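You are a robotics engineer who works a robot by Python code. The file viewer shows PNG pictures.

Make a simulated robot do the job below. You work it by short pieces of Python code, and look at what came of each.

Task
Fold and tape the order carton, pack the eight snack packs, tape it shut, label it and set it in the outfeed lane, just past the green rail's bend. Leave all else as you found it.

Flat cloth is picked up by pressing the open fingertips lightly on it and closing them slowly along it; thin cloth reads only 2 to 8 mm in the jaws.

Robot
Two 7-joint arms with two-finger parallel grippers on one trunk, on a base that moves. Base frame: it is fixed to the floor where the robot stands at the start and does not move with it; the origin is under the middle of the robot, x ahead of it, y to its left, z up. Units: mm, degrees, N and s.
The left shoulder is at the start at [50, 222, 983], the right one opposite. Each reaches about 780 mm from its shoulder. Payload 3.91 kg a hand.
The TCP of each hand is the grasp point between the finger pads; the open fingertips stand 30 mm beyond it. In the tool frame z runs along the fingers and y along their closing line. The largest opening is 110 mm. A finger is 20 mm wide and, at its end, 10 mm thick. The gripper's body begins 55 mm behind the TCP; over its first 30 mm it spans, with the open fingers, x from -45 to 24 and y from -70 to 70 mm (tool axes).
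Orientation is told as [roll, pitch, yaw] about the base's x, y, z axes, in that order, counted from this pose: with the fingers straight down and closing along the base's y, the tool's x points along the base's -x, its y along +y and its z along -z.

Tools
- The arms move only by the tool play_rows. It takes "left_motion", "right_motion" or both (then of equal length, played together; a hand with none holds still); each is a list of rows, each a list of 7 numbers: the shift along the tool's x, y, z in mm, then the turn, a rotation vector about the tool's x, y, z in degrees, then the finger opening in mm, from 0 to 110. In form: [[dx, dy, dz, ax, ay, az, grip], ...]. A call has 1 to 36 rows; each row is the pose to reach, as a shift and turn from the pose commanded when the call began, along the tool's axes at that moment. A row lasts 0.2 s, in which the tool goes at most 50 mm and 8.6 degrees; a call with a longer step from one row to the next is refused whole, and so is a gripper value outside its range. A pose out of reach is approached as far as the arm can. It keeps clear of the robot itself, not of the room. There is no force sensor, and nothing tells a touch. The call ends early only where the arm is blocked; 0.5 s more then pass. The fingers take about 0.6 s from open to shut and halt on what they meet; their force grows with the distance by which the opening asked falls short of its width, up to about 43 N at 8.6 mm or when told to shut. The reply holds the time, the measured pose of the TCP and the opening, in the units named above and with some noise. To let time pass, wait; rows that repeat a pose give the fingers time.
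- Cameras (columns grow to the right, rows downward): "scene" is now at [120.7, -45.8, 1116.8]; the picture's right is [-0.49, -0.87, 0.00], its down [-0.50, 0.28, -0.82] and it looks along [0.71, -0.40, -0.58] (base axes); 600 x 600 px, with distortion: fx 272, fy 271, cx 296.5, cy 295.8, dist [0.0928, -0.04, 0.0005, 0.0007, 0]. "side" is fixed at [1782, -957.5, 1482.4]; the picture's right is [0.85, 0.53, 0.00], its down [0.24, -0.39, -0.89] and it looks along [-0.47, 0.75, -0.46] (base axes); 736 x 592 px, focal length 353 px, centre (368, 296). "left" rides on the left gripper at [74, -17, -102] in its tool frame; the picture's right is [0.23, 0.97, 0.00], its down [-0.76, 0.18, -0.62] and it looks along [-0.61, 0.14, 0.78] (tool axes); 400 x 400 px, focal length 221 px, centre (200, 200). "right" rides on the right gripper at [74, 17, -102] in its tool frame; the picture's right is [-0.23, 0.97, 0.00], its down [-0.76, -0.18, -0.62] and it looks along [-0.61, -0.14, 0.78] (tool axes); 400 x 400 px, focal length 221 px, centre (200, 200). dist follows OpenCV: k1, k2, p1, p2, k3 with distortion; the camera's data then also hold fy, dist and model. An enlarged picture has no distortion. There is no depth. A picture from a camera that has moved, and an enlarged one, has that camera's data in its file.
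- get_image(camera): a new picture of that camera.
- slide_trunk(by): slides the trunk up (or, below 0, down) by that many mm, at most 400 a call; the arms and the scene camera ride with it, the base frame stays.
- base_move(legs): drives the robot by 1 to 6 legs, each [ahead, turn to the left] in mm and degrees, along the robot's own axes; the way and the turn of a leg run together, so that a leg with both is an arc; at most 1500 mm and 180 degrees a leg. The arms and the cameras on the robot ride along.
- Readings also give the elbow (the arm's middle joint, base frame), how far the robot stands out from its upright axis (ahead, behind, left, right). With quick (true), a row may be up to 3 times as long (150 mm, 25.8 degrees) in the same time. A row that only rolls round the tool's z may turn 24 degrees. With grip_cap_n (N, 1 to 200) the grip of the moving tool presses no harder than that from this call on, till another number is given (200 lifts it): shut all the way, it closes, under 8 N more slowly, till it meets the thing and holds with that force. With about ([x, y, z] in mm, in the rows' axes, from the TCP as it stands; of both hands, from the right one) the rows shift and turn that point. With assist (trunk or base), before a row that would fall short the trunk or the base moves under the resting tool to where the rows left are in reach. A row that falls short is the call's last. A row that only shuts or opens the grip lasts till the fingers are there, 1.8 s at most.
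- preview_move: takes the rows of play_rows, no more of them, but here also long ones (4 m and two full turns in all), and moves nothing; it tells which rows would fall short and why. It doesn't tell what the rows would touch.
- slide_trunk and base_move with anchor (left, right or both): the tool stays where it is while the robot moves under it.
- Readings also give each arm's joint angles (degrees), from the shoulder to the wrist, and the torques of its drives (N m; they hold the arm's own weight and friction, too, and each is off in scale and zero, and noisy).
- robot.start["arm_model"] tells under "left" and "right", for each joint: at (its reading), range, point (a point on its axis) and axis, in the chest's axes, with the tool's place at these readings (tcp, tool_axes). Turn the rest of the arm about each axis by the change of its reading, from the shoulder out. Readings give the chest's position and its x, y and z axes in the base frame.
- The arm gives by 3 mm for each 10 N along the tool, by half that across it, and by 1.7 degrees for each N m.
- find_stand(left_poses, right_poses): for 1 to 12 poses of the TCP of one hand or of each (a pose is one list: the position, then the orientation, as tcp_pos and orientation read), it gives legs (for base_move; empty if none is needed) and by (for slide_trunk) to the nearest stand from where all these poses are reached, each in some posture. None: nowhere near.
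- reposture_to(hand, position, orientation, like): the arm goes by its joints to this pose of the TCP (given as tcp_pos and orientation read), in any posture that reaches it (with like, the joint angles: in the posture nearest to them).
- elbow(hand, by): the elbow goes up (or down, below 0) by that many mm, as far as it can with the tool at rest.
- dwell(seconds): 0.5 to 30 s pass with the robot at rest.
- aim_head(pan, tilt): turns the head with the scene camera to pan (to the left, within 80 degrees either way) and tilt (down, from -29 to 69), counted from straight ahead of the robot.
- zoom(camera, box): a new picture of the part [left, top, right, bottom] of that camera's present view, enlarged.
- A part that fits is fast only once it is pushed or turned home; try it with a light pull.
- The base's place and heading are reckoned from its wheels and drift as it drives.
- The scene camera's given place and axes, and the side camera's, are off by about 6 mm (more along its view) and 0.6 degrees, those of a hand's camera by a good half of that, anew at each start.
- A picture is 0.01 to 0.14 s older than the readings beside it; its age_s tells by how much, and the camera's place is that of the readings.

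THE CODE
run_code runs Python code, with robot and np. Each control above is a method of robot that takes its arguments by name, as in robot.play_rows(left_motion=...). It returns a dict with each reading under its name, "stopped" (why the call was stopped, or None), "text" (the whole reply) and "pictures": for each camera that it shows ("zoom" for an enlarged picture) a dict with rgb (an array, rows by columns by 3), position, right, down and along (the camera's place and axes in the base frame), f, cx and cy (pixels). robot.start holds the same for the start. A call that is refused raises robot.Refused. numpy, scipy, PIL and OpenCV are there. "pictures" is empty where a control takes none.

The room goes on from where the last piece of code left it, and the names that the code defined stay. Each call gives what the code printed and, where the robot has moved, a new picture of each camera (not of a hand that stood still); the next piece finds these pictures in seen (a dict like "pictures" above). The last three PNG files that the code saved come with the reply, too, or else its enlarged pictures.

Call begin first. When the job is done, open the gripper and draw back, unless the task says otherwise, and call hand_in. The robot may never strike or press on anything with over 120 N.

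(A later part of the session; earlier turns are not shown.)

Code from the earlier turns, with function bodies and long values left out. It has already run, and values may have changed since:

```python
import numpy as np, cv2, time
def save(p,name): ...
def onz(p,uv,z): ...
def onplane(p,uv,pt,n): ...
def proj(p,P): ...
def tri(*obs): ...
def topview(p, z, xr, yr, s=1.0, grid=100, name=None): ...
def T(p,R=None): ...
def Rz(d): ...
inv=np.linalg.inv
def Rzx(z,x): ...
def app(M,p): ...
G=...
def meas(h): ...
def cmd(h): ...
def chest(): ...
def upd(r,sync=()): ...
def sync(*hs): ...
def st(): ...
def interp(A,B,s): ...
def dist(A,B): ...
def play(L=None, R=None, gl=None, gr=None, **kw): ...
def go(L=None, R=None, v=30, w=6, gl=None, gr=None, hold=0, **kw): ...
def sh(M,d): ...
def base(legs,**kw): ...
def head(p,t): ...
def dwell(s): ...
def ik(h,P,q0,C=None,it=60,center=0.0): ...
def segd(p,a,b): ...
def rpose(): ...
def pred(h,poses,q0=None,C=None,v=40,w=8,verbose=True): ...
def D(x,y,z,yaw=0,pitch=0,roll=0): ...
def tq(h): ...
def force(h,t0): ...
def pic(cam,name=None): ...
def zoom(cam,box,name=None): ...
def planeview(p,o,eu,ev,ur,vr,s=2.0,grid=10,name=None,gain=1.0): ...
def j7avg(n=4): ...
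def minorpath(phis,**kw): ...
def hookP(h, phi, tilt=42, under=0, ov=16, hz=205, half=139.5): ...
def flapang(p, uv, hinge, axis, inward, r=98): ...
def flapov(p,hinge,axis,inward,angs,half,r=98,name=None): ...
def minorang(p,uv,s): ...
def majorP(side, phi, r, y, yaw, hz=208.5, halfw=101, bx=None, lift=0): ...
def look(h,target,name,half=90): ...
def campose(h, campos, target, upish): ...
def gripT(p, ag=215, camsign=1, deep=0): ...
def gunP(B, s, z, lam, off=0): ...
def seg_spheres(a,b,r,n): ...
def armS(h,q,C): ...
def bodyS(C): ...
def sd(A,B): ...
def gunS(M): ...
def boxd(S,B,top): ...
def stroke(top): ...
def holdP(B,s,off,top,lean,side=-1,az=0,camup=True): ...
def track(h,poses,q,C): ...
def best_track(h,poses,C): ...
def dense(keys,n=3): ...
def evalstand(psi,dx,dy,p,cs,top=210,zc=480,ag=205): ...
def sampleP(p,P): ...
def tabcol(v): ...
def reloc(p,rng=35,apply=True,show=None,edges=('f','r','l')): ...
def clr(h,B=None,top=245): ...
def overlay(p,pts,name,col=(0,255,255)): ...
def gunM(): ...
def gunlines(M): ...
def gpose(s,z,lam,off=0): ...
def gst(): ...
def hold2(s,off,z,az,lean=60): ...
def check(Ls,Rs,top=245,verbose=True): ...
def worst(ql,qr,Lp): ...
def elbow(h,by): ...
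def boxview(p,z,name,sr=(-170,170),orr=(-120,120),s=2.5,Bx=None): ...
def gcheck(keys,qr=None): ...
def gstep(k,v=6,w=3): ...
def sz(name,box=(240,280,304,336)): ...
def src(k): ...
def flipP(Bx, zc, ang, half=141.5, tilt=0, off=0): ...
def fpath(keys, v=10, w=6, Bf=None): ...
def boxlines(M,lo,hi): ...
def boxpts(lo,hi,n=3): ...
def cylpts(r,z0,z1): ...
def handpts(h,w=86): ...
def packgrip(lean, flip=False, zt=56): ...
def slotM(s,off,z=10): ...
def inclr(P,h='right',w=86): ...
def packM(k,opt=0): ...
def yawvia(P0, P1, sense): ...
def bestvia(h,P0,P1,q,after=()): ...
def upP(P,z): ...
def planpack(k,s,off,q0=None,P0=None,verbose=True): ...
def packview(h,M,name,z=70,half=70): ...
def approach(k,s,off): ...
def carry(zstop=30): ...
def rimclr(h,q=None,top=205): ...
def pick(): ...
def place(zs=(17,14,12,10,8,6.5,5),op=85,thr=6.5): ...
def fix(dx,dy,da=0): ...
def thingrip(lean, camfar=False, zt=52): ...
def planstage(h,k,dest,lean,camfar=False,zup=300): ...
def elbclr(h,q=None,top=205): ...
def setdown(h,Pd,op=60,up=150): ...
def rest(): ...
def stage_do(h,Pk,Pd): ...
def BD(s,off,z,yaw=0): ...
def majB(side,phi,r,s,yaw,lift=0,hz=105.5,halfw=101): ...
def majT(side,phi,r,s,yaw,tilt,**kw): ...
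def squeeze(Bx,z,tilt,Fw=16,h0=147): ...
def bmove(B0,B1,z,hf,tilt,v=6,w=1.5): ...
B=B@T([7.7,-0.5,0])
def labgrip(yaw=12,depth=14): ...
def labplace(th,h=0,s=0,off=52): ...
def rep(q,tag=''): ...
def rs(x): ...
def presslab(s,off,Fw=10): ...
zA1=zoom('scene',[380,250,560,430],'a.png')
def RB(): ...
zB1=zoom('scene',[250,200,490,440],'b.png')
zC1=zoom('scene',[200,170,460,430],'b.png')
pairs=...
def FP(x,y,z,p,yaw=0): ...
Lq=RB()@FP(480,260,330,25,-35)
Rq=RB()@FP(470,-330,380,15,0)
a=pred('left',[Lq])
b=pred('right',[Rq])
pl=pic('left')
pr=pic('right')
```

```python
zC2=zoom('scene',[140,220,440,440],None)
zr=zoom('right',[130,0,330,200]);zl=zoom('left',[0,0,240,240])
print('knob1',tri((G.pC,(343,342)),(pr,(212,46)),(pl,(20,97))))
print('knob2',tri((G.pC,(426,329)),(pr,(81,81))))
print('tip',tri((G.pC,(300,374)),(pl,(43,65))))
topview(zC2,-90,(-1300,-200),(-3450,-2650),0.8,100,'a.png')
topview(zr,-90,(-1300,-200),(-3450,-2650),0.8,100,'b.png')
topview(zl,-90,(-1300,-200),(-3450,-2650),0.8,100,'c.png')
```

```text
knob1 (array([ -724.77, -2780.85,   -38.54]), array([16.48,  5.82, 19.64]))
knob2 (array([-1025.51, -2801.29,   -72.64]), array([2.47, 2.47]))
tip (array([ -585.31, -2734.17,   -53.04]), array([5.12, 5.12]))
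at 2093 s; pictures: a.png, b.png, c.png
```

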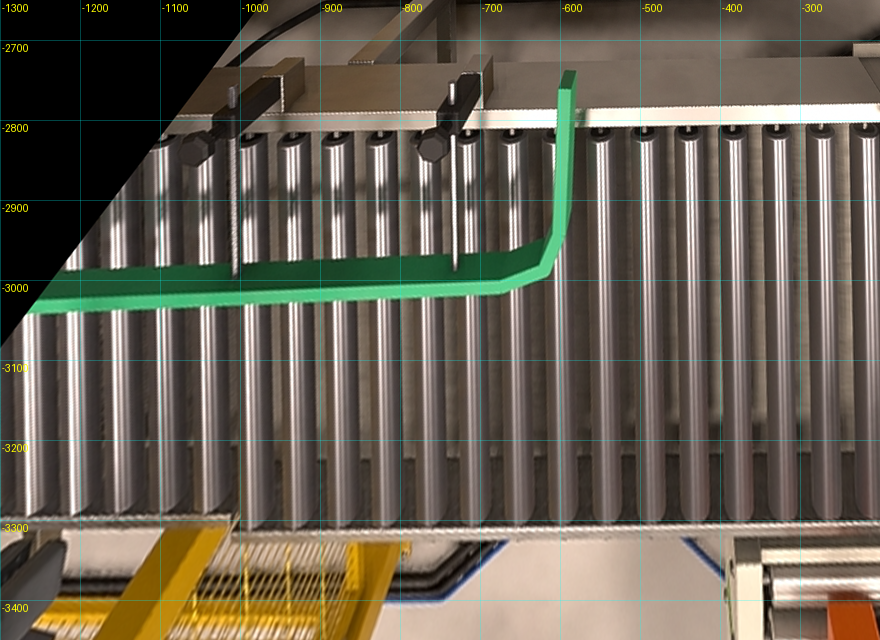

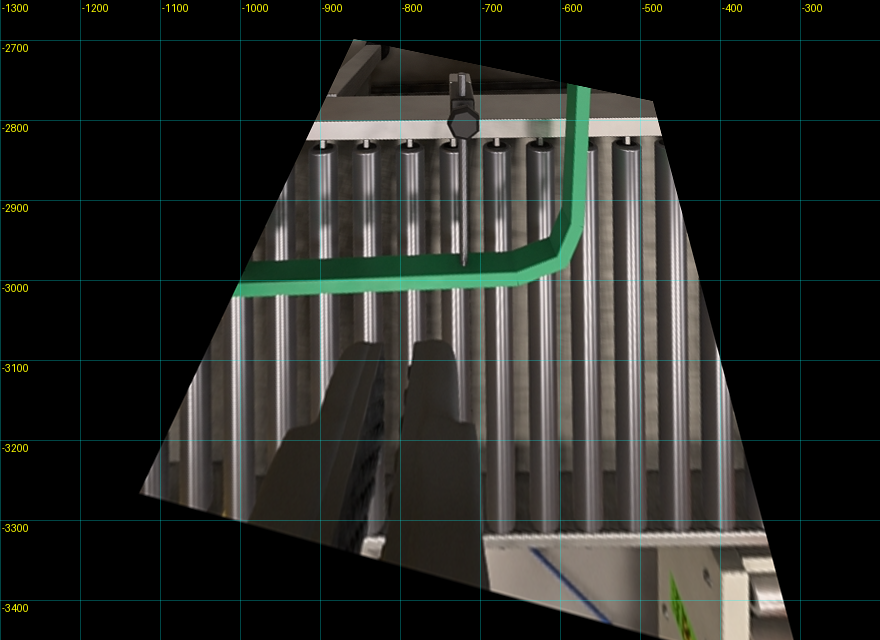

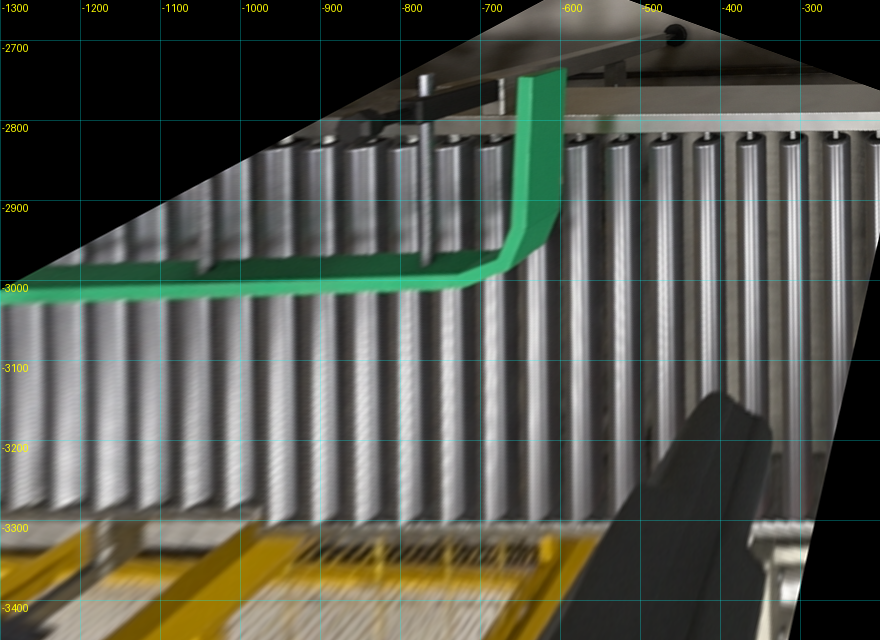

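```python
for nm,p_ in [('s',zC2),('r',zr),('l',zl)]: print(nm,np.round(p_['position']))
def strip(p,z,xs,ys):
    X,Y=np.meshgrid(xs,ys);P=np.stack([X.ravel(),Y.ravel(),np.full(X.size,z)],1)
    uv=np.array([proj(p,q_) for q_ in P[::1]]) if False else None
    return P
from PIL import Image
ims=[]
for z in (-110,-130):
    row=[]
    for p_ in (zC2,pr,pl):
        topview(p_,z,(-900,-200),(-2900,-2750),1.3,50,'t.png');row.append(np.array(Image.open('t.png').convert('RGB')))
    Image.fromarray(np.vstack(row)).save('z%d.png'%(-z))
import os; os.remove('t.png')
```

```text
s [ -464. -2347.   602.]
r [ -741. -2612.   460.]
l [ -119. -2599.   390.]
at 2093 s; pictures: z110.png, z130.png
```

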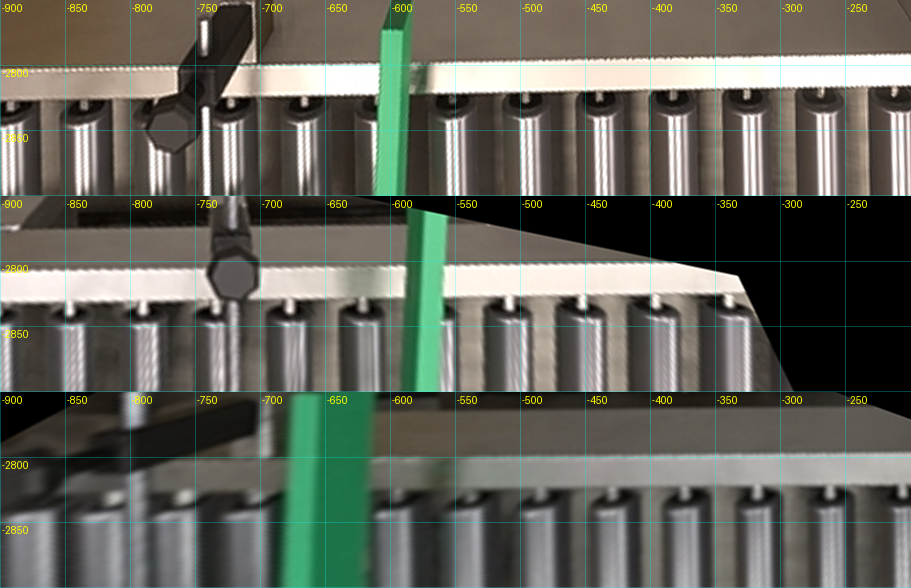

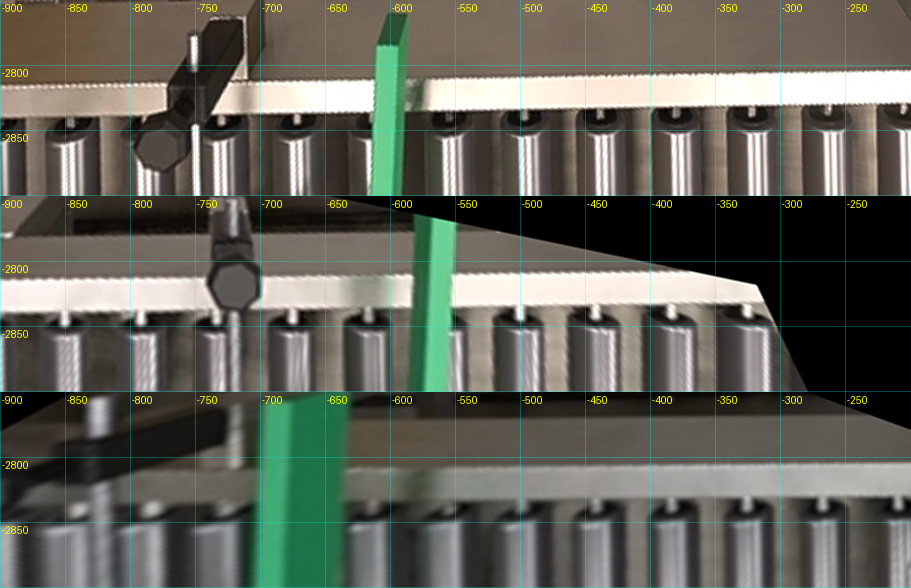

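```python
topview(zC2,-33,(-1300,-400),(-3250,-2650),1.0,50,'a.png')
go(L=RB()@D(330,200,130,0),R=RB()@D(330,-150,130,0),v=30)
head(-45,20)
G.pD=pic('scene','b.png')
planeview(G.pD,[-1150,0,0],[0,1,0],[0,0,1],(-3600,-2300),(-760,800),0.55,100,'c.png')
```

```text
at 2098 s; pictures: scene, right, left, side, a.png, b.png, c.png
```

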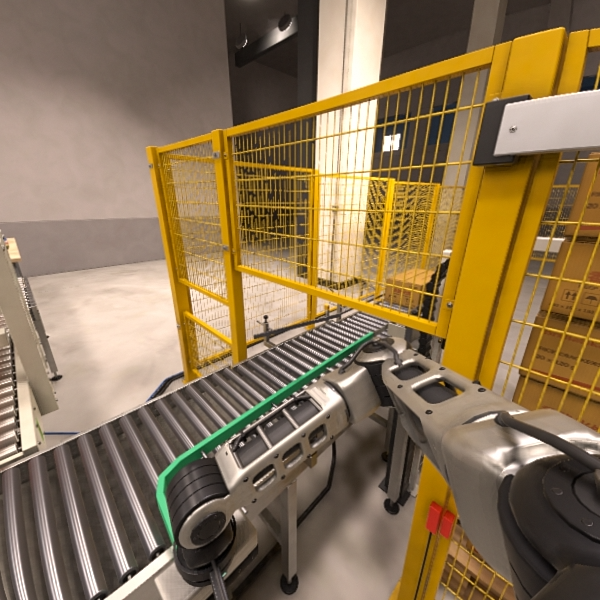

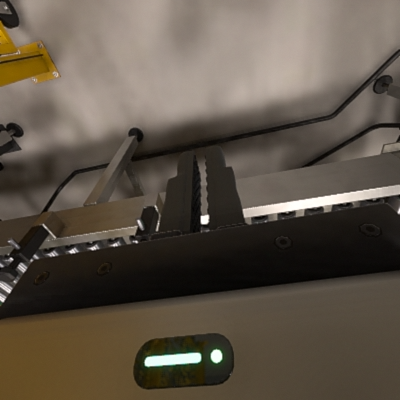

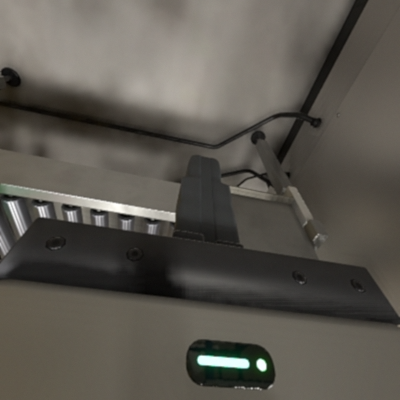

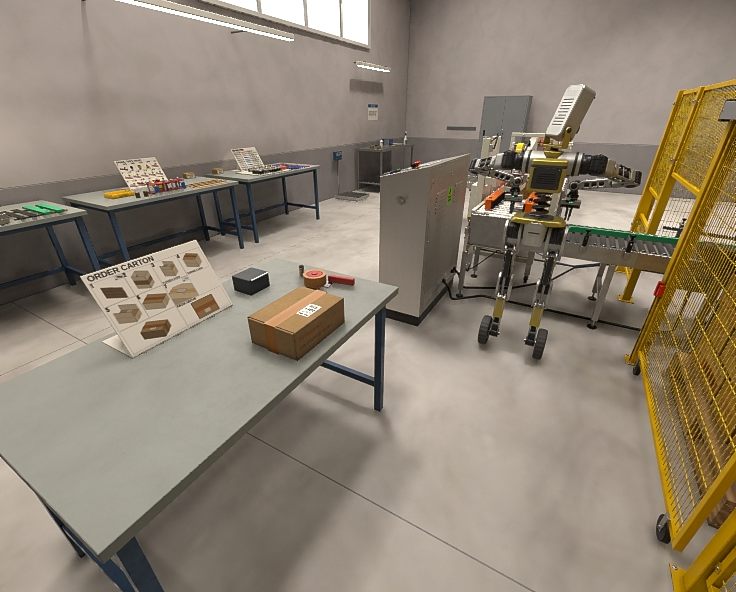

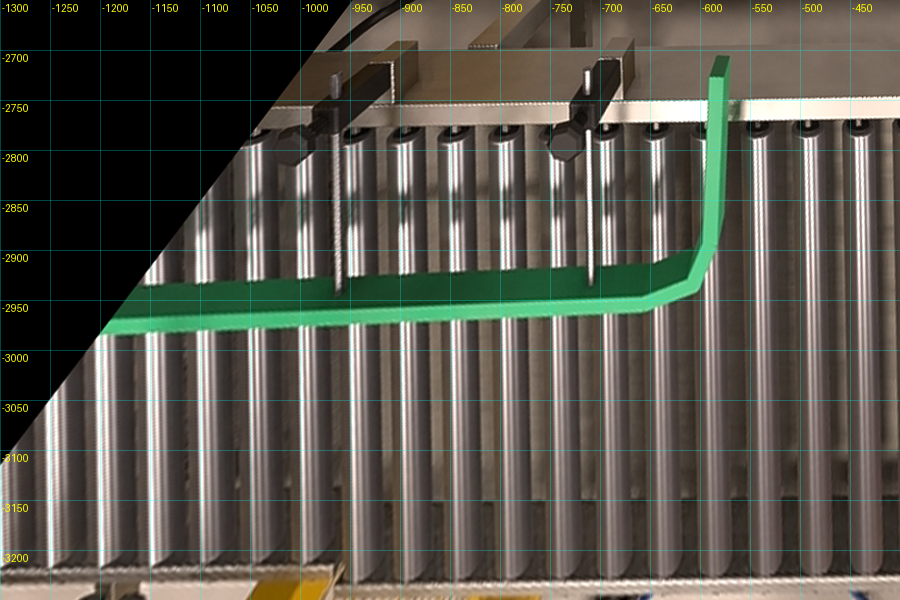

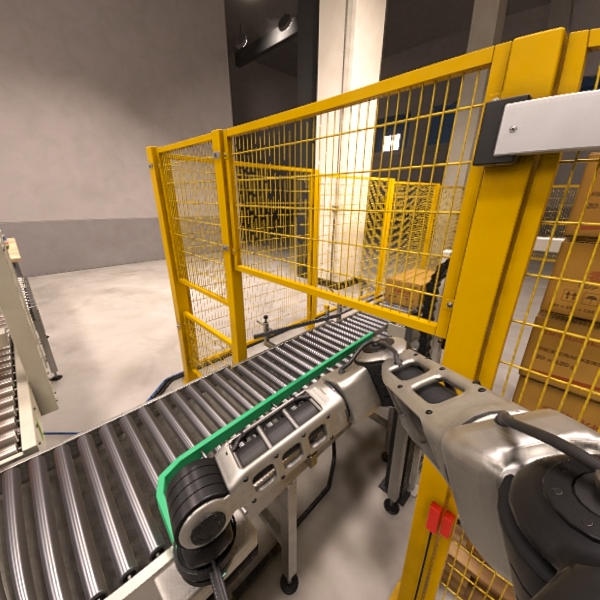

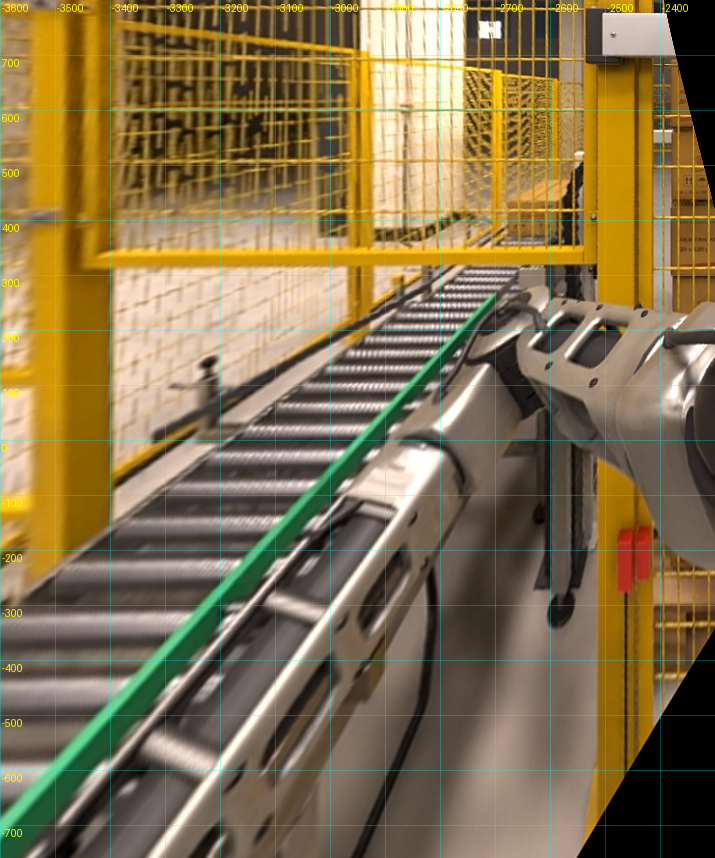

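```python
ps=robot.get_image(camera='side')['pictures']['side']
for nm,uv in [('knee382 front',(337,428)),('knee382',(348,428)),('hip382',(405,378)),('hipcover382 front',(386,345)),('wheel',(381,517)),('knee470 front',(353,431)),('hip470',(392,358)),('hipcover470 front',(375,320))]:
    P_=onplane(ps,uv,np.array([0,-65-170.,0]),np.array([0,1.,0]));print(nm,'ahead %.0f'%(1409-P_[0]),'zW %.0f'%(P_[2]-760))
print(flipP(B,76,180,143,25))
import dis
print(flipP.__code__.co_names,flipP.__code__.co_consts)
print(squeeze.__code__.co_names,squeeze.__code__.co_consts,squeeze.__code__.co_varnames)
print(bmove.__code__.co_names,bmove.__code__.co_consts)
print(np.array(bodyS(chest())).round(0))
print([ (j['range']) for j in robot.start['arm_model']['right']['joints']] if 'joints' in robot.start['arm_model']['right'] else robot.start['arm_model']['right'])
```

```text
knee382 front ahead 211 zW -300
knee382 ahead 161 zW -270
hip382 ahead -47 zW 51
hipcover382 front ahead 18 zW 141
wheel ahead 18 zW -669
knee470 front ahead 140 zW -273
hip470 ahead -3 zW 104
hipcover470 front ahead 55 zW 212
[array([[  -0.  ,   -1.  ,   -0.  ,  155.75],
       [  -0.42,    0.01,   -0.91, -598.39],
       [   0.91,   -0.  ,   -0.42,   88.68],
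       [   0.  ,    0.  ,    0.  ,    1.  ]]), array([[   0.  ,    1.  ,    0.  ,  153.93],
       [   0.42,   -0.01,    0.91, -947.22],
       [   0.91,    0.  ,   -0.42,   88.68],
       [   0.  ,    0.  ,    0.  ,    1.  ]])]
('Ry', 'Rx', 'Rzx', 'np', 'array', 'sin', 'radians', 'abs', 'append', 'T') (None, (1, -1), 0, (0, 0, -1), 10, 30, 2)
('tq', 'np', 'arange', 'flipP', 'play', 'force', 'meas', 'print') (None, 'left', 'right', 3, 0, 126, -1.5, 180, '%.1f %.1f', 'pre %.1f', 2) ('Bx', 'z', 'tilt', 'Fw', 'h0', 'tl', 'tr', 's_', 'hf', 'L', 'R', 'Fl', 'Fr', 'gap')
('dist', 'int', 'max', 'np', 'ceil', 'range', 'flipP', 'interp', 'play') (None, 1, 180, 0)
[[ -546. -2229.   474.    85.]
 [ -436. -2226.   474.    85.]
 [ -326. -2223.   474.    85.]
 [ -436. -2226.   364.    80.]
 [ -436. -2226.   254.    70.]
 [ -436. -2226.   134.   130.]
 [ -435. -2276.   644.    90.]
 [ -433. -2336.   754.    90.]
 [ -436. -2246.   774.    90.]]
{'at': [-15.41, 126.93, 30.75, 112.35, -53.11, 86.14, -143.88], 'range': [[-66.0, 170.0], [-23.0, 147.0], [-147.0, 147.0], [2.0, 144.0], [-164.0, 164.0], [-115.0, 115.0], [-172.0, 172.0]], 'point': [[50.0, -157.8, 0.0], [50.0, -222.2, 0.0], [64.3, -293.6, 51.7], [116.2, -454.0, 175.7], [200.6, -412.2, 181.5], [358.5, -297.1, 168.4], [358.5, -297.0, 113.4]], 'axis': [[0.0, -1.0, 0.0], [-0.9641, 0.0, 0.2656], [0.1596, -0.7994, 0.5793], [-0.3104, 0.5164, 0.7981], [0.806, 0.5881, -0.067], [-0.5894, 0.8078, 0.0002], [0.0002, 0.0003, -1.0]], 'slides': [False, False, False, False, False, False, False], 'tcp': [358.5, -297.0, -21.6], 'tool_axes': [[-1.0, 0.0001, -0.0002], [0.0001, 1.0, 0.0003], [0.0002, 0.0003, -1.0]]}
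at 2098 s; pictures: none, as the robot has not moved
```

```python
def gripP(Bx,zc,half,psi,phi,off=0):
    out=[]
    for sg in (1,-1):
        n=np.array([-sg,0,0.]);a=np.radians(phi);d=np.array([0,-np.sin(a),-np.cos(a)]);b=np.radians(psi)
        zt=d*np.cos(b)+n*np.sin(b);xt=n*np.cos(b)-d*np.sin(b)
        out.append(Bx@T(np.array([sg*half,off,zc])-30*zt-10*xt,Rzx(zt,xt)))
    return out
ZR=-110
BT=T([-822,-3115,ZR],Rz(1.0))
def Cst(xs,ys,hd,zc): return T([xs,ys,zc],Rz(hd))
print(chest().round(2))
def envclr(S):
    S=np.array(S);out={}
    # fence: plane x=-1135 for z>300 or y>-2540
    dx=S[:,0]+1135
    d_open=np.minimum(np.maximum(310-S[:,2],0),np.maximum(-2530-S[:,1],0))
    out['fence']=(np.hypot(np.maximum(dx,0),d_open)-S[:,3]).min()
    out['plane']=(dx-S[:,3]).min()
    # rail
    ds=[]
    for a,b in [((-1300,-2980),(-660,-2955)),((-660,-2955),(-600,-2925)),((-600,-2925),(-584,-2727))]:
        a=np.array([*a,-40.]);b=np.array([*b,-40.])
        ds+= [segd(s[:3],a,b)-s[3]-9 for s in S]
    out['rail']=min(ds)
    out['knob']=min(np.linalg.norm(S[:,:3]-np.array(k),axis=1).__sub__(S[:,3]+20).min() for k in [(-724,-2785,-25),(-995,-2790,-25)])
    return out
res_=[]
import itertools,time
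t_=time.time()
for psi,phi in [(25,35),(25,50),(40,35),(40,50),(35,60)]:
  for zc in (400,440,470):
    for xs,hd in [(-600,-90),(-600,-100),(-640,-90),(-640,-97),(-680,-90),(-560,-100)]:
        C=Cst(xs,-2540,hd,zc);L,R=gripP(BT,60,142,psi,phi,25)
        ql,dl,al=ik('left',L,np.array([50,30,-60,70,60,-30,60.]),C,center=0.0)
        qr,dr,ar=ik('right',R,np.array([50,30,-60,70,60,-30,60.]),C,center=0.0)
        e=envclr(np.vstack([armS('left',ql,C),armS('right',qr,C)]))
        res_.append((max(dl,dr,al,ar),psi,phi,zc,xs,hd,ql.round(0),qr.round(0),{k:round(v) for k,v in e.items()}))
print(time.time()-t_)
for r_ in sorted(res_,key=lambda r:(round(r[0]),-min(r[6][3],r[7][3])))[:25]: print(round(r_[0],1),*r_[1:])
```

```text
[[    0.03     1.       0.    -436.25]
 [   -1.       0.03     0.   -2226.04]
 [    0.       0.       1.     474.  ]
 [    0.       0.       0.       1.  ]]
6.93254542350769
0.0 25 50 400 -680 -90 [ 18.   8. -39.  75.  12. -30. 117.] [ 23.  46. -45.  68. 108. -21.  46.] {'fence': 36, 'plane': -32, 'rail': -10, 'knob': 115}
0.0 25 35 400 -680 -90 [ 28.  12. -46.  72.  28. -44. 121.] [ 32.  45. -49.  65.  92. -36.  71.] {'fence': 32, 'plane': -30, 'rail': 15, 'knob': 149}
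0.0 25 50 400 -640 -90 [ 19.   2. -38.  70.   5. -30. 119.] [ 23.  46. -40.  62. 116. -27.  35.] {'fence': 61, 'plane': 6, 'rail': -10, 'knob': 109}
0.0 25 35 400 -640 -90 [ 29.   5. -46.  68.  23. -44. 123.] [ 33.  47. -48.  59. 100. -39.  60.] {'fence': 45, 'plane': 5, 'rail': 15, 'knob': 146}
0.0 25 50 440 -680 -90 [ 19.   6. -38.  64.  13. -22. 113.] [ 22.  38. -40.  56. 115. -24.  30.] {'fence': 45, 'plane': -2, 'rail': -10, 'knob': 115}
0.0 25 35 440 -680 -90 [ 28.   9. -46.  63.  29. -37. 116.] [ 32.  40. -49.  54.  98. -34.  59.] {'fence': 23, 'plane': -8, 'rail': 15, 'knob': 156}
0.0 25 50 400 -600 -90 [ 20.  -5. -38.  65.  -1. -30. 122.] [ 24.  46. -37.  54. 122. -34.  26.] {'fence': 85, 'plane': 8, 'rail': -10, 'knob': 105}
0.0 25 50 400 -640 -97 [ 14.   7. -33.  78.   3. -32. 122.] [ 32.  37. -45.  54. 111. -31.  35.] {'fence': 79, 'plane': 8, 'rail': -10, 'knob': 103}
0.0 35 60 400 -680 -90 [ 21.  15. -48.  68.  38.  -8.  96.] [ 20.  35. -25.  52. 125. -41.   8.] {'fence': 75, 'plane': -24, 'rail': -12, 'knob': 89}
0.0 25 35 400 -600 -90 [ 31.  -1. -46.  62.  18. -44. 125.] [ 34.  47. -46.  51. 107. -43.  50.] {'fence': 71, 'plane': 9, 'rail': 15, 'knob': 144}
0.0 25 35 400 -640 -97 [ 24.  12. -41.  76.  21. -46. 127.] [ 41.  36. -51.  49.  97. -43.  57.] {'fence': 65, 'plane': 9, 'rail': 15, 'knob': 140}
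0.0 25 50 440 -640 -90 [ 19.  -1. -37.  59.   6. -22. 116.] [ 23.  38. -35.  49. 119. -31.  22.] {'fence': 69, 'plane': 8, 'rail': -10, 'knob': 112}
0.0 25 35 440 -640 -90 [ 29.   2. -46.  58.  24. -36. 119.] [ 33.  40. -47.  47. 105. -39.  49.] {'fence': 48, 'plane': 9, 'rail': 15, 'knob': 153}
0.0 25 50 470 -680 -90 [ 20.   3. -39.  54.  16. -15. 110.] [ 23.  31. -34.  45. 118. -29.  18.] {'fence': 53, 'plane': 8, 'rail': -10, 'knob': 116}
0.0 40 50 400 -680 -90 [ 30.  19. -58.  66.  68. -14.  84.] [ 29.  37. -37.  45. 126. -48.  18.] {'fence': 61, 'plane': -39, 'rail': -2, 'knob': 121}
0.0 25 35 470 -680 -90 [ 29.   6. -47.  54.  32. -30. 112.] [ 32.  34. -48.  44. 103. -35.  49.] {'fence': 29, 'plane': 9, 'rail': 15, 'knob': 160}
0.0 35 60 400 -640 -90 [ 21.   8. -45.  64.  29. -10.  99.] [ 23.  35. -23.  42. 127. -48.   3.] {'fence': 104, 'plane': -24, 'rail': -12, 'knob': 85}
0.0 40 35 400 -680 -90 [ 33.  17. -52.  64.  67. -31.  92.] [ 37.  38. -44.  41. 116. -54.  38.] {'fence': 53, 'plane': -38, 'rail': 13, 'knob': 149}
0.0 25 50 400 -600 -100 [ 13.   2. -30.  76.  -4. -33. 125.] [ 38.  31. -42.  39. 114. -40.  24.] {'fence': 111, 'plane': 8, 'rail': -10, 'knob': 100}
0.0 25 50 440 -600 -90 [ 21.  -8. -35.  53.  -3. -20. 120.] [ 26.  37. -32.  39. 122. -39.  14.] {'fence': 100, 'plane': 8, 'rail': -10, 'knob': 111}
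0.0 25 50 440 -640 -97 [ 14.   4. -31.  68.   2. -24. 119.] [ 33.  29. -39.  39. 115. -35.  20.] {'fence': 85, 'plane': 8, 'rail': -10, 'knob': 110}
0.0 25 35 440 -600 -90 [ 31.  -4. -46.  51.  19. -35. 122.] [ 36.  39. -45.  36. 110. -45.  38.] {'fence': 85, 'plane': 9, 'rail': 15, 'knob': 152}
0.0 25 50 470 -640 -90 [ 21.  -4. -36.  49.   7. -14. 113.] [ 26.  31. -30.  36. 121. -36.  11.] {'fence': 82, 'plane': 8, 'rail': -10, 'knob': 116}
0.0 25 35 440 -640 -97 [ 24.   9. -41.  67.  21. -39. 124.] [ 42.  28. -49.  35. 102. -43.  44.] {'fence': 71, 'plane': 9, 'rail': 15, 'knob': 150}
0.0 25 35 470 -640 -90 [ 30.  -0. -47.  48.  27. -29. 115.] [ 35.  34. -44.  35. 109. -40.  38.] {'fence': 64, 'plane': 9, 'rail': 15, 'knob': 159}
at 2098 s; pictures: none, as the robot has not moved
```

```python
G.refC=G.pC;G.refC2=zC2;G.refB=G.pB;G.refB1=zB1
go(L=RB()@D(360,230,340,0),R=RB()@D(360,-230,340,0),v=30)
head(0,45)
x,y,hd=rpose();print(x,y,hd)
base([[-(y+775)*-1*-1/np.sin(np.radians(88.5))*-1 if False else -1450,0]]);print(rpose())
x,y,hd=rpose()
base([[0,-hd]]);print(rpose())
sync('left','right')
p=pic('scene','a.png');print(reloc(p,rng=60));print(rpose())
```

```text
-437.2542435115265 -2227.1338903179494 -88.46044192580128
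(np.float64(-479.83713979550134), np.float64(-777.7373272807428), np.float64(-88.56044192580127))
(np.float64(-478.8396759258867), np.float64(-778.1436102225618), np.float64(-1.4604419258012609))
reloc [ 1.91 -7.1   0.22] inl 83 / 94 y-edge 7 rms 0.61
[[ 1.   -0.    0.   -1.14]
 [ 0.    1.    0.   -7.1 ]
 [ 0.    0.    1.    0.  ]
 [ 0.    0.    0.    1.  ]]
(np.float64(-476.9348812589319), np.float64(-787.1137340371454), np.float64(-1.2361997061911094))
at 2113 s; pictures: scene, right, left, side, a.png
```

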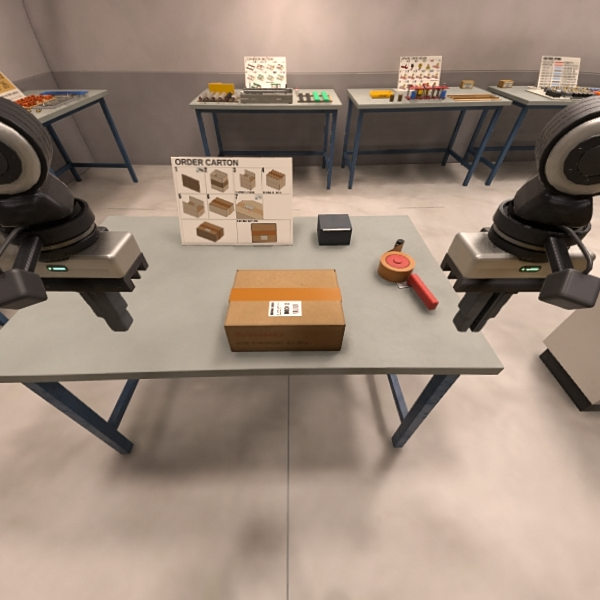

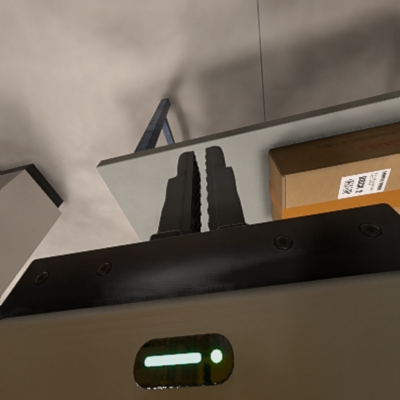

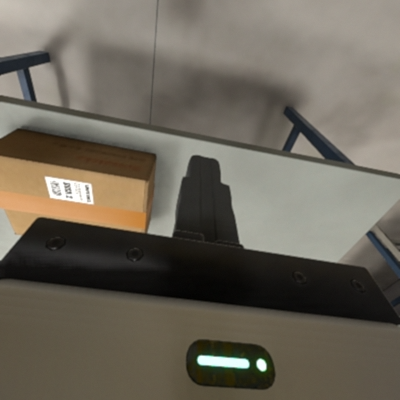

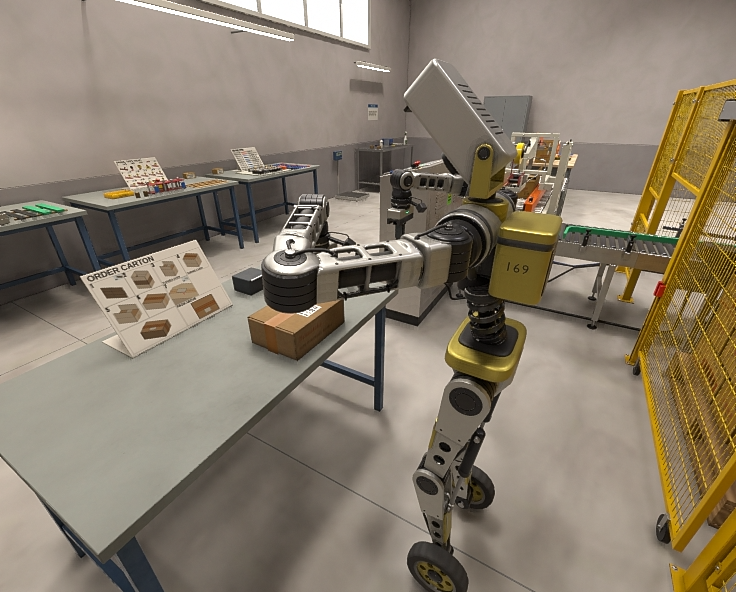

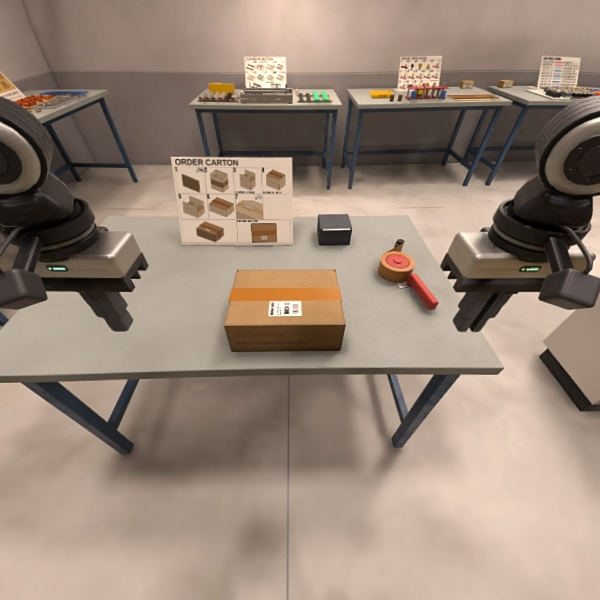

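```python
base([[160,1.2]]);print(rpose())
p=pic('scene');reloc(p);p=pic('scene');reloc(p);sync('left','right');print(rpose())
zs=look('scene',app(B,np.array([0,0,108.])),None,half=100)
boxview(zs,108.5,'a.png')
PSI,PHI,GO,GZ=22,28,10,64
C=chest()
Bc=RB()@T([450,0,150],Rz(90))   # carry pose
Crel=Cst(-610,-2540,-90,440)
def relB(Bw,Cw): return Cst(*rpose()[:2],rpose()[2],C[2,3])@inv(Cw)@Bw
for i,h in enumerate(('left','right')):
    ps_=[upP(gripP(B,GZ,190,PSI,PHI,GO)[i],260),gripP(B,GZ,190,PSI,PHI,GO)[i],gripP(B,GZ,135,PSI,PHI,GO)[i],gripP(Bc,GZ,135,PSI,PHI,GO)[i],gripP(relB(sh(BT,[0,0,150]),Crel),GZ,135,PSI,PHI,GO)[i],gripP(relB(BT,Crel),GZ,135,PSI,PHI,GO)[i]]
    print([P[:3,3].round(0) for P in ps_]); pred(h,ps_)
```

```text
(np.float64(-317.8441261618757), np.float64(-791.1919251371945), np.float64(0.16380029380889222))
reloc [-1.39  0.26 -0.09] inl 72 / 89 y-edge 7 rms 0.51
reloc [-0.    0.11 -0.  ] inl 79 / 91 y-edge 12 rms 0.49
(np.float64(-319.25662879426704), np.float64(-790.2877071535539), np.float64(0.06702605372429978))
[array([ 135., -562.,  260.]), array([ 135., -562.,   85.]), array([ 134., -617.,   85.]), array([ 109., -634.,  235.]), array([ 232., -847.,  168.]), array([ 232., -847.,   18.])]
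left [ 49.  67. -56. 118.  72. -58. 131.] err 0.0 minmargin 18 elb [-163. -298.  406.]
left [ 35.  58. -66. 100.  58. -36. 125.] err 0.0 minmargin 18 elb [-161. -326.  343.]
left [ 33.  50. -63. 101.  47. -43. 134.] err 0.0 minmargin 18 elb [-149. -352.  314.]
left [ 37.  54. -48. 124.  54. -68. 142.] err 0.0 minmargin 18 elb [-144. -336.  340.]
left [ 51.   7. -62.  74.  37. -63. 142.] err 0.0 minmargin 18 elb [ -30. -550.  304.]
left [ 48.  -1. -76.  43.  43. -35. 137.] err 0.0 minmargin 18 elb [ -44. -594.  287.]
[array([ 132., -983.,  260.]), array([ 132., -983.,   85.]), array([ 133., -928.,   85.]), array([ 110., -945.,  235.]), array([  238., -1157.,   168.]), array([  238., -1157.,    18.])]
right [ 47.  61. -53. 120.  65. -63. 137.] err 0.0 minmargin 18 elb [ -145. -1265.   384.]
right [ 33.  53. -64. 101.  50. -40. 133.] err 0.0 minmargin 18 elb [ -155. -1239.   327.]
right [ 31.  44. -61. 102.  41. -48. 138.] err 0.0 minmargin 18 elb [ -144. -1206.   294.]
right [ 37.  54. -48. 124.  54. -68. 142.] err 0.0 minmargin 18 elb [ -145. -1243.   340.]
right [ 49.  57. -56.  70.  94. -53.  82.] err 0.0 minmargin 18 elb [ -127. -1251.   374.]
right [ 42.  37. -52.  36. 102. -46.  54.] err 0.0 minmargin 18 elb [  -94. -1179.   309.]
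at 2115 s; pictures: scene, right, left, side, a.png
```

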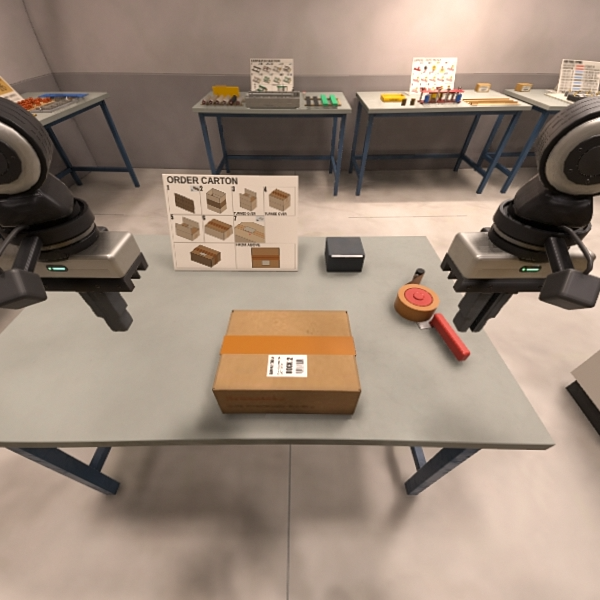

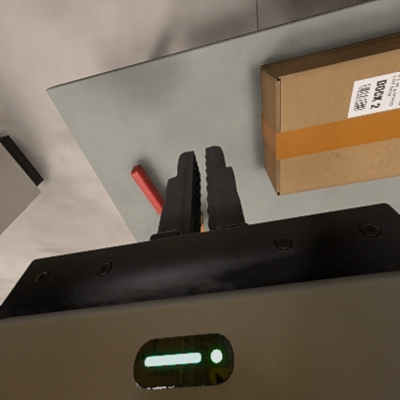

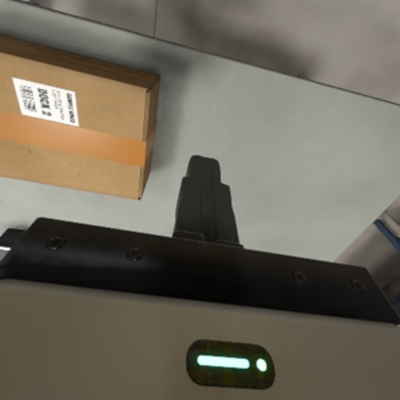

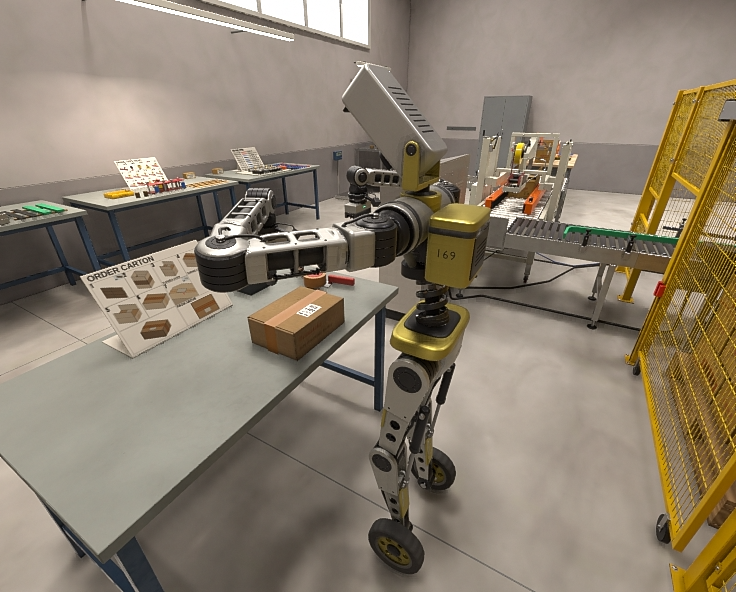

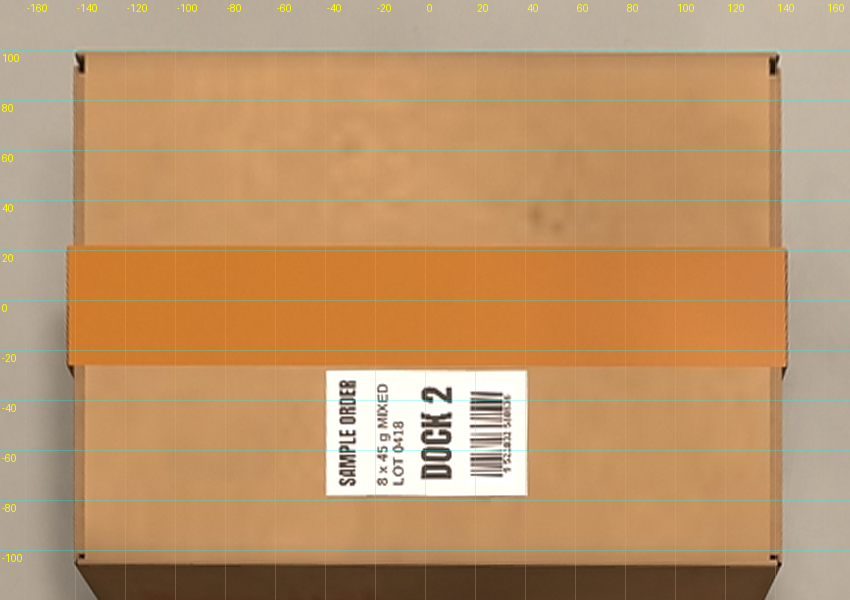

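```python
B2=B@T([-1,2.5,0])
L,R=gripP(B2,GZ,185,PSI,PHI,GO)
go(L=upP(L,260),R=upP(R,260),v=25,w=6,gl=90,gr=90); sync('left','right')
go(L=L,R=R,v=20); sync('left','right')
L,R=gripP(B2,GZ,150,PSI,PHI,GO);go(L=L,R=R,v=8); st()
head(0,52)
zs=look('scene',app(B,np.array([0,0,80.])),'a.png',half=130)
```

```text
left pos [ 133.7 -602.4   85.1] z [ 0.43 -0.38 -0.82] y [-0.88  0.   -0.47] w 90.0 err [ 1.8  0.7 -0.2] aerr [-0.1 -0.   0. ] q [ 52.  55. -89. 102.  48. -32. 146.]
right pos [ 130.1 -945.1   85.6] z [ 0.44  0.37 -0.82] y [ 0.88 -0.01  0.47] w 90.0 err [-0.  -0.9  0.3] aerr [-0.  -0.1 -0.5] q [ 50.  51. -87. 103.  42. -37. 153.]
chest [-318.  -789.2  482.7] hd -0.0 t 2122.7
at 2124 s; pictures: scene, right, left, side, a.png
```

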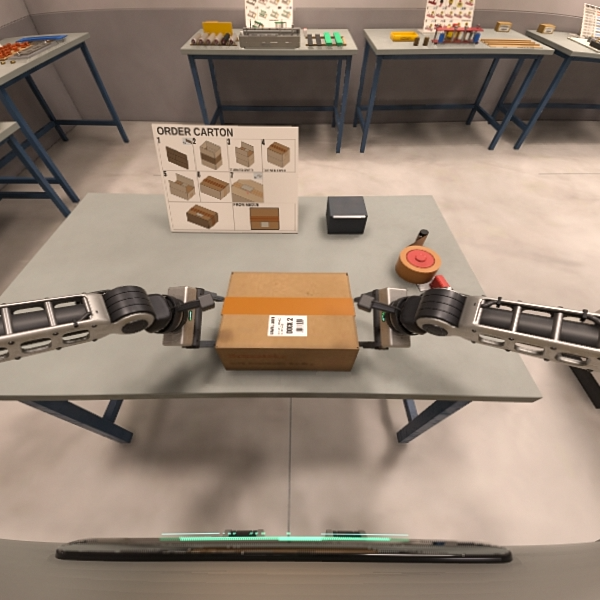

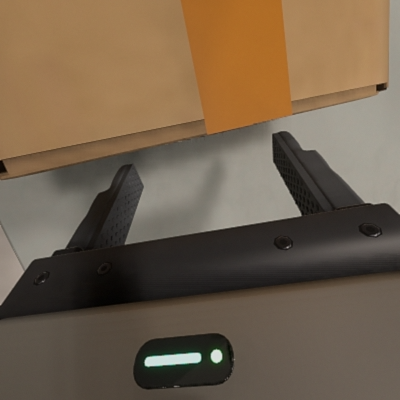

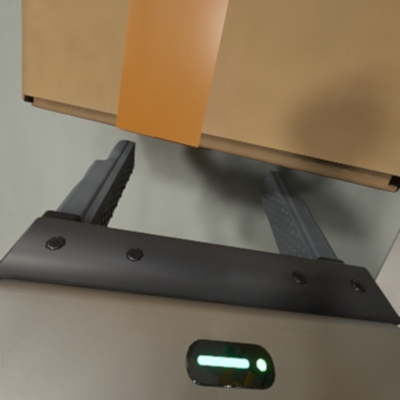

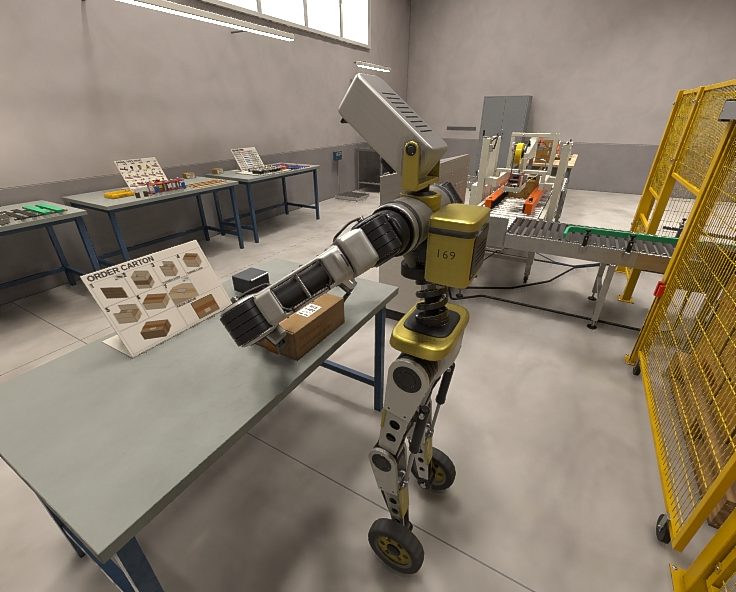

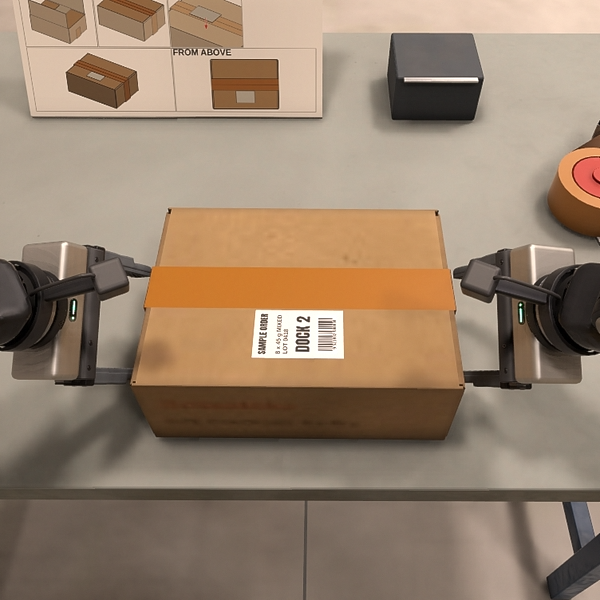

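```python
hf=148.5
L,R=gripP(B2,GZ,hf,PSI,PHI,GO);play(L=[L],R=[R])
tl,tr=tq('left'),tq('right');sv=B2[:3,0]
while hf>124:
    hf-=1.5
    L,R=gripP(B2,GZ,hf,PSI,PHI,GO);play(L=[L],R=[R])
    Fl,Fr=force('left',tl),force('right',tr)
    gap=(meas('left')[:3,3]-meas('right')[:3,3])@sv
    print(hf,Fl.round(1),Fr.round(1),'gap %.1f'%gap)
    if (-Fl@sv+Fr@sv)/2>21: break
st()
```

```text
147.0 [-1.3  0.6  1.4] [ 0.  -0.  -0.3] gap 335.6
145.5 [-0.2 -1.  -0.3] [ 0.9 -0.2 -0.7] gap 332.2
144.0 [-1.5  1.2  1.3] [ 1.6  0.5 -1.8] gap 329.5
142.5 [-1.1 -2.1  0.7] [ 1.6  3.2 -1.6] gap 328.5
141.0 [ 0.1 -3.9 -0.2] [ 1.4  4.3 -0. ] gap 328.2
139.5 [-1.3 -6.2  1.7] [ 2.2  8.4 -1. ] gap 327.0
138.0 [-4.1 -7.9  4.1] [ 3.6 12.2 -1.9] gap 326.5
136.5 [ -1.8 -11.5   0.7] [ 3.4 14.1 -2.4] gap 326.3
135.0 [ -1.8 -14.4   0.6] [ 1.8 14.2 -1.5] gap 326.6
133.5 [ -2.1 -15.2   2.3] [ 3.8 18.5 -3.6] gap 325.5
132.0 [ -0.9 -18.8  -0.1] [ 4.4 22.4 -4.3] gap 325.2
130.5 [ -2.3 -19.    2. ] [ 3.2 22.  -1.5] gap 324.4
129.0 [ -0.1 -21.7   0.2] [ 5.7 25.7 -4.9] gap 324.4
left pos [ 133.7 -611.8   84.1] z [ 0.44 -0.34 -0.83] y [-0.88  0.   -0.47] w 89.9 err [ 1.9 12.3 -1.2] aerr [2.  0.1 1.1] q [ 51.  53. -87. 102.  44. -36. 150.]
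right pos [ 133.  -936.2   82.4] z [ 0.44  0.33 -0.83] y [ 0.88 -0.01  0.47] w 90.0 err [  2.7 -13.   -2.9] aerr [-2.2  0.  -1.3] q [ 51.  48. -88. 102.  38. -40. 156.]
chest [-318.2 -789.1  482.3] hd -0.0 t 2130.6
at 2131 s; pictures: scene, right, left, side
```

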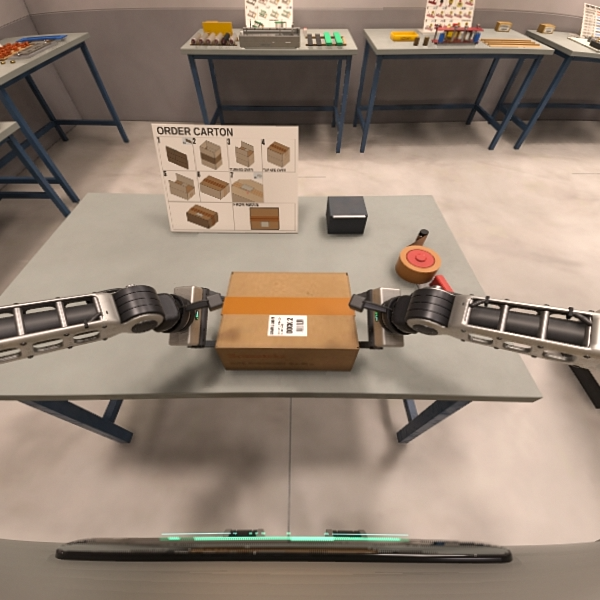

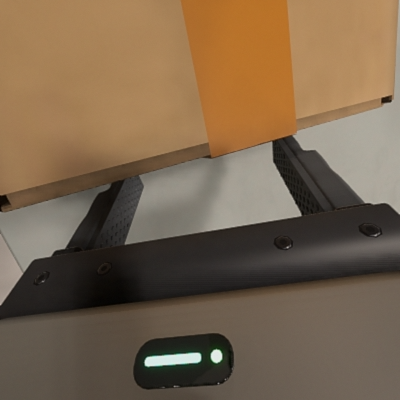

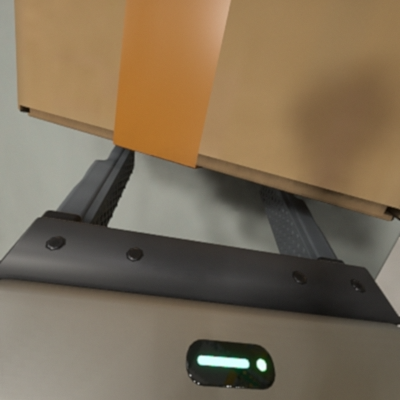

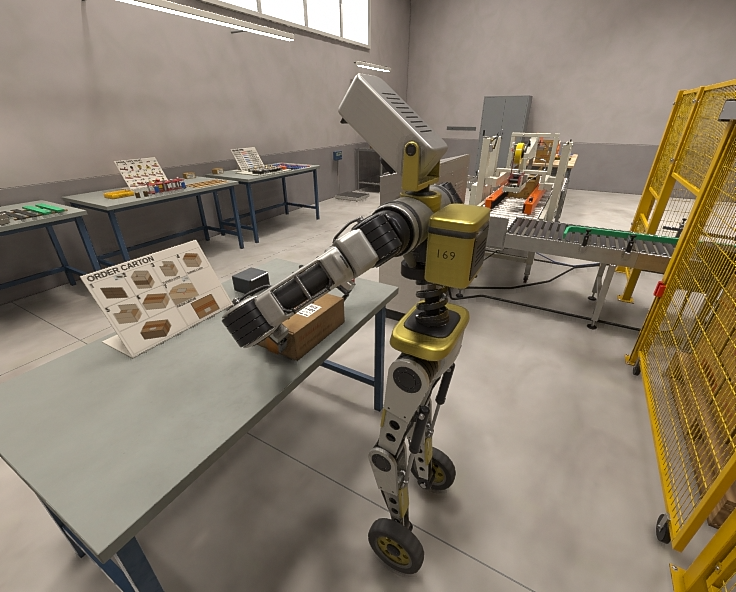

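```python
HF=hf
def ride(fn):
    C0=G.W@chest();c={h:G.cmd[h].copy() for h in ('left','right')}
    r=fn();upd(r,())
    C1=G.W@chest()
    for h in c: G.cmd[h]=C1@inv(C0)@c[h]
    return r
def base2(legs): return ride(lambda: robot.base_move(legs=[[float(a),float(b)] for a,b in legs]))
def trunk2(by): return ride(lambda: robot.slide_trunk(by=float(by)))
TLB,TRB=[inv(B2)@P for P in gripP(B2,GZ,HF,PSI,PHI,GO)]
MLB,MRB=inv(B2)@meas('left'),inv(B2)@meas('right')
def Bcmd(): return cmd('left')@inv(TLB)
def Bmeas():
    a=meas('left')@inv(MLB);b=meas('right')@inv(MRB);return interp(a,b,0.5)
def bto(B1,v=8,w=1.5):
    B0=Bcmd();dl=inv(B0)@cmd('left');dr=inv(B0)@cmd('right')
    d,a=dist(B0,B1);n=max(1,int(np.ceil(d/v)),int(np.ceil(a/w)))
    for k in range(0,n,36):
        Bs=[interp(B0,B1,(i+1)/n) for i in range(k,min(n,k+36))]
        ok=play(L=[b@dl for b in Bs],R=[b@dr for b in Bs])
        if not ok: print('SHORT');return False
    return True
def hold():
    Bm=Bmeas();sv=Bm[:3,0]
    print('carton',Bm[:3,3].round(1),'yaw %.1f'%np.degrees(np.arctan2(sv[1],sv[0])),'up',Bm[:3,2].round(3),'gap %.1f'%((meas('left')[:3,3]-meas('right')[:3,3])@sv),'cmdgap %.1f'%((cmd('left')[:3,3]-cmd('right')[:3,3])@sv),'tq',tq('left').round(1),tq('right').round(1))
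hold()
bto(sh(B2,[0,0,18]),v=4);hold()
p1=pic('left');dwell(4);hold()
base2([[-15,0]]);hold()
p2=pic('left')
save(p1,'a.png');save(p2,'b.png')
```

```text
carton [ 152.3 -773.8    0. ] yaw 89.7 up [0. 0. 1.] gap 324.4 cmdgap 299.0 tq [10.2 -8.8  8.5 10.8  1.1  4.1  0. ] [  8.9 -10.8   6.5   9.7   1.    4.5   0.1]
carton [ 152.  -773.3   16.5] yaw 89.7 up [ 0. -0.  1.] gap 323.8 cmdgap 299.0 tq [11.3 -8.4  8.4 10.7  1.3  4.4 -0. ] [ 10.2 -11.1   6.7   9.8   1.2   4.8   0.1]
carton [ 152.5 -773.7   16.4] yaw 89.8 up [ 0. -0.  1.] gap 324.6 cmdgap 299.0 tq [10.9 -8.7  8.6 10.8  1.2  4.3  0. ] [  9.5 -10.7   6.7  10.    1.2   4.8   0.1]
carton [ 136.9 -772.8   17.3] yaw 89.8 up [ 0. -0.  1.] gap 324.6 cmdgap 299.0 tq [11.  -9.4  8.2 11.4  1.4  4.6  0. ] [  9.2 -10.8   6.2   9.7   1.3   4.8   0. ]
at 2137 s; pictures: scene, right, left, side, a.png, b.png
```

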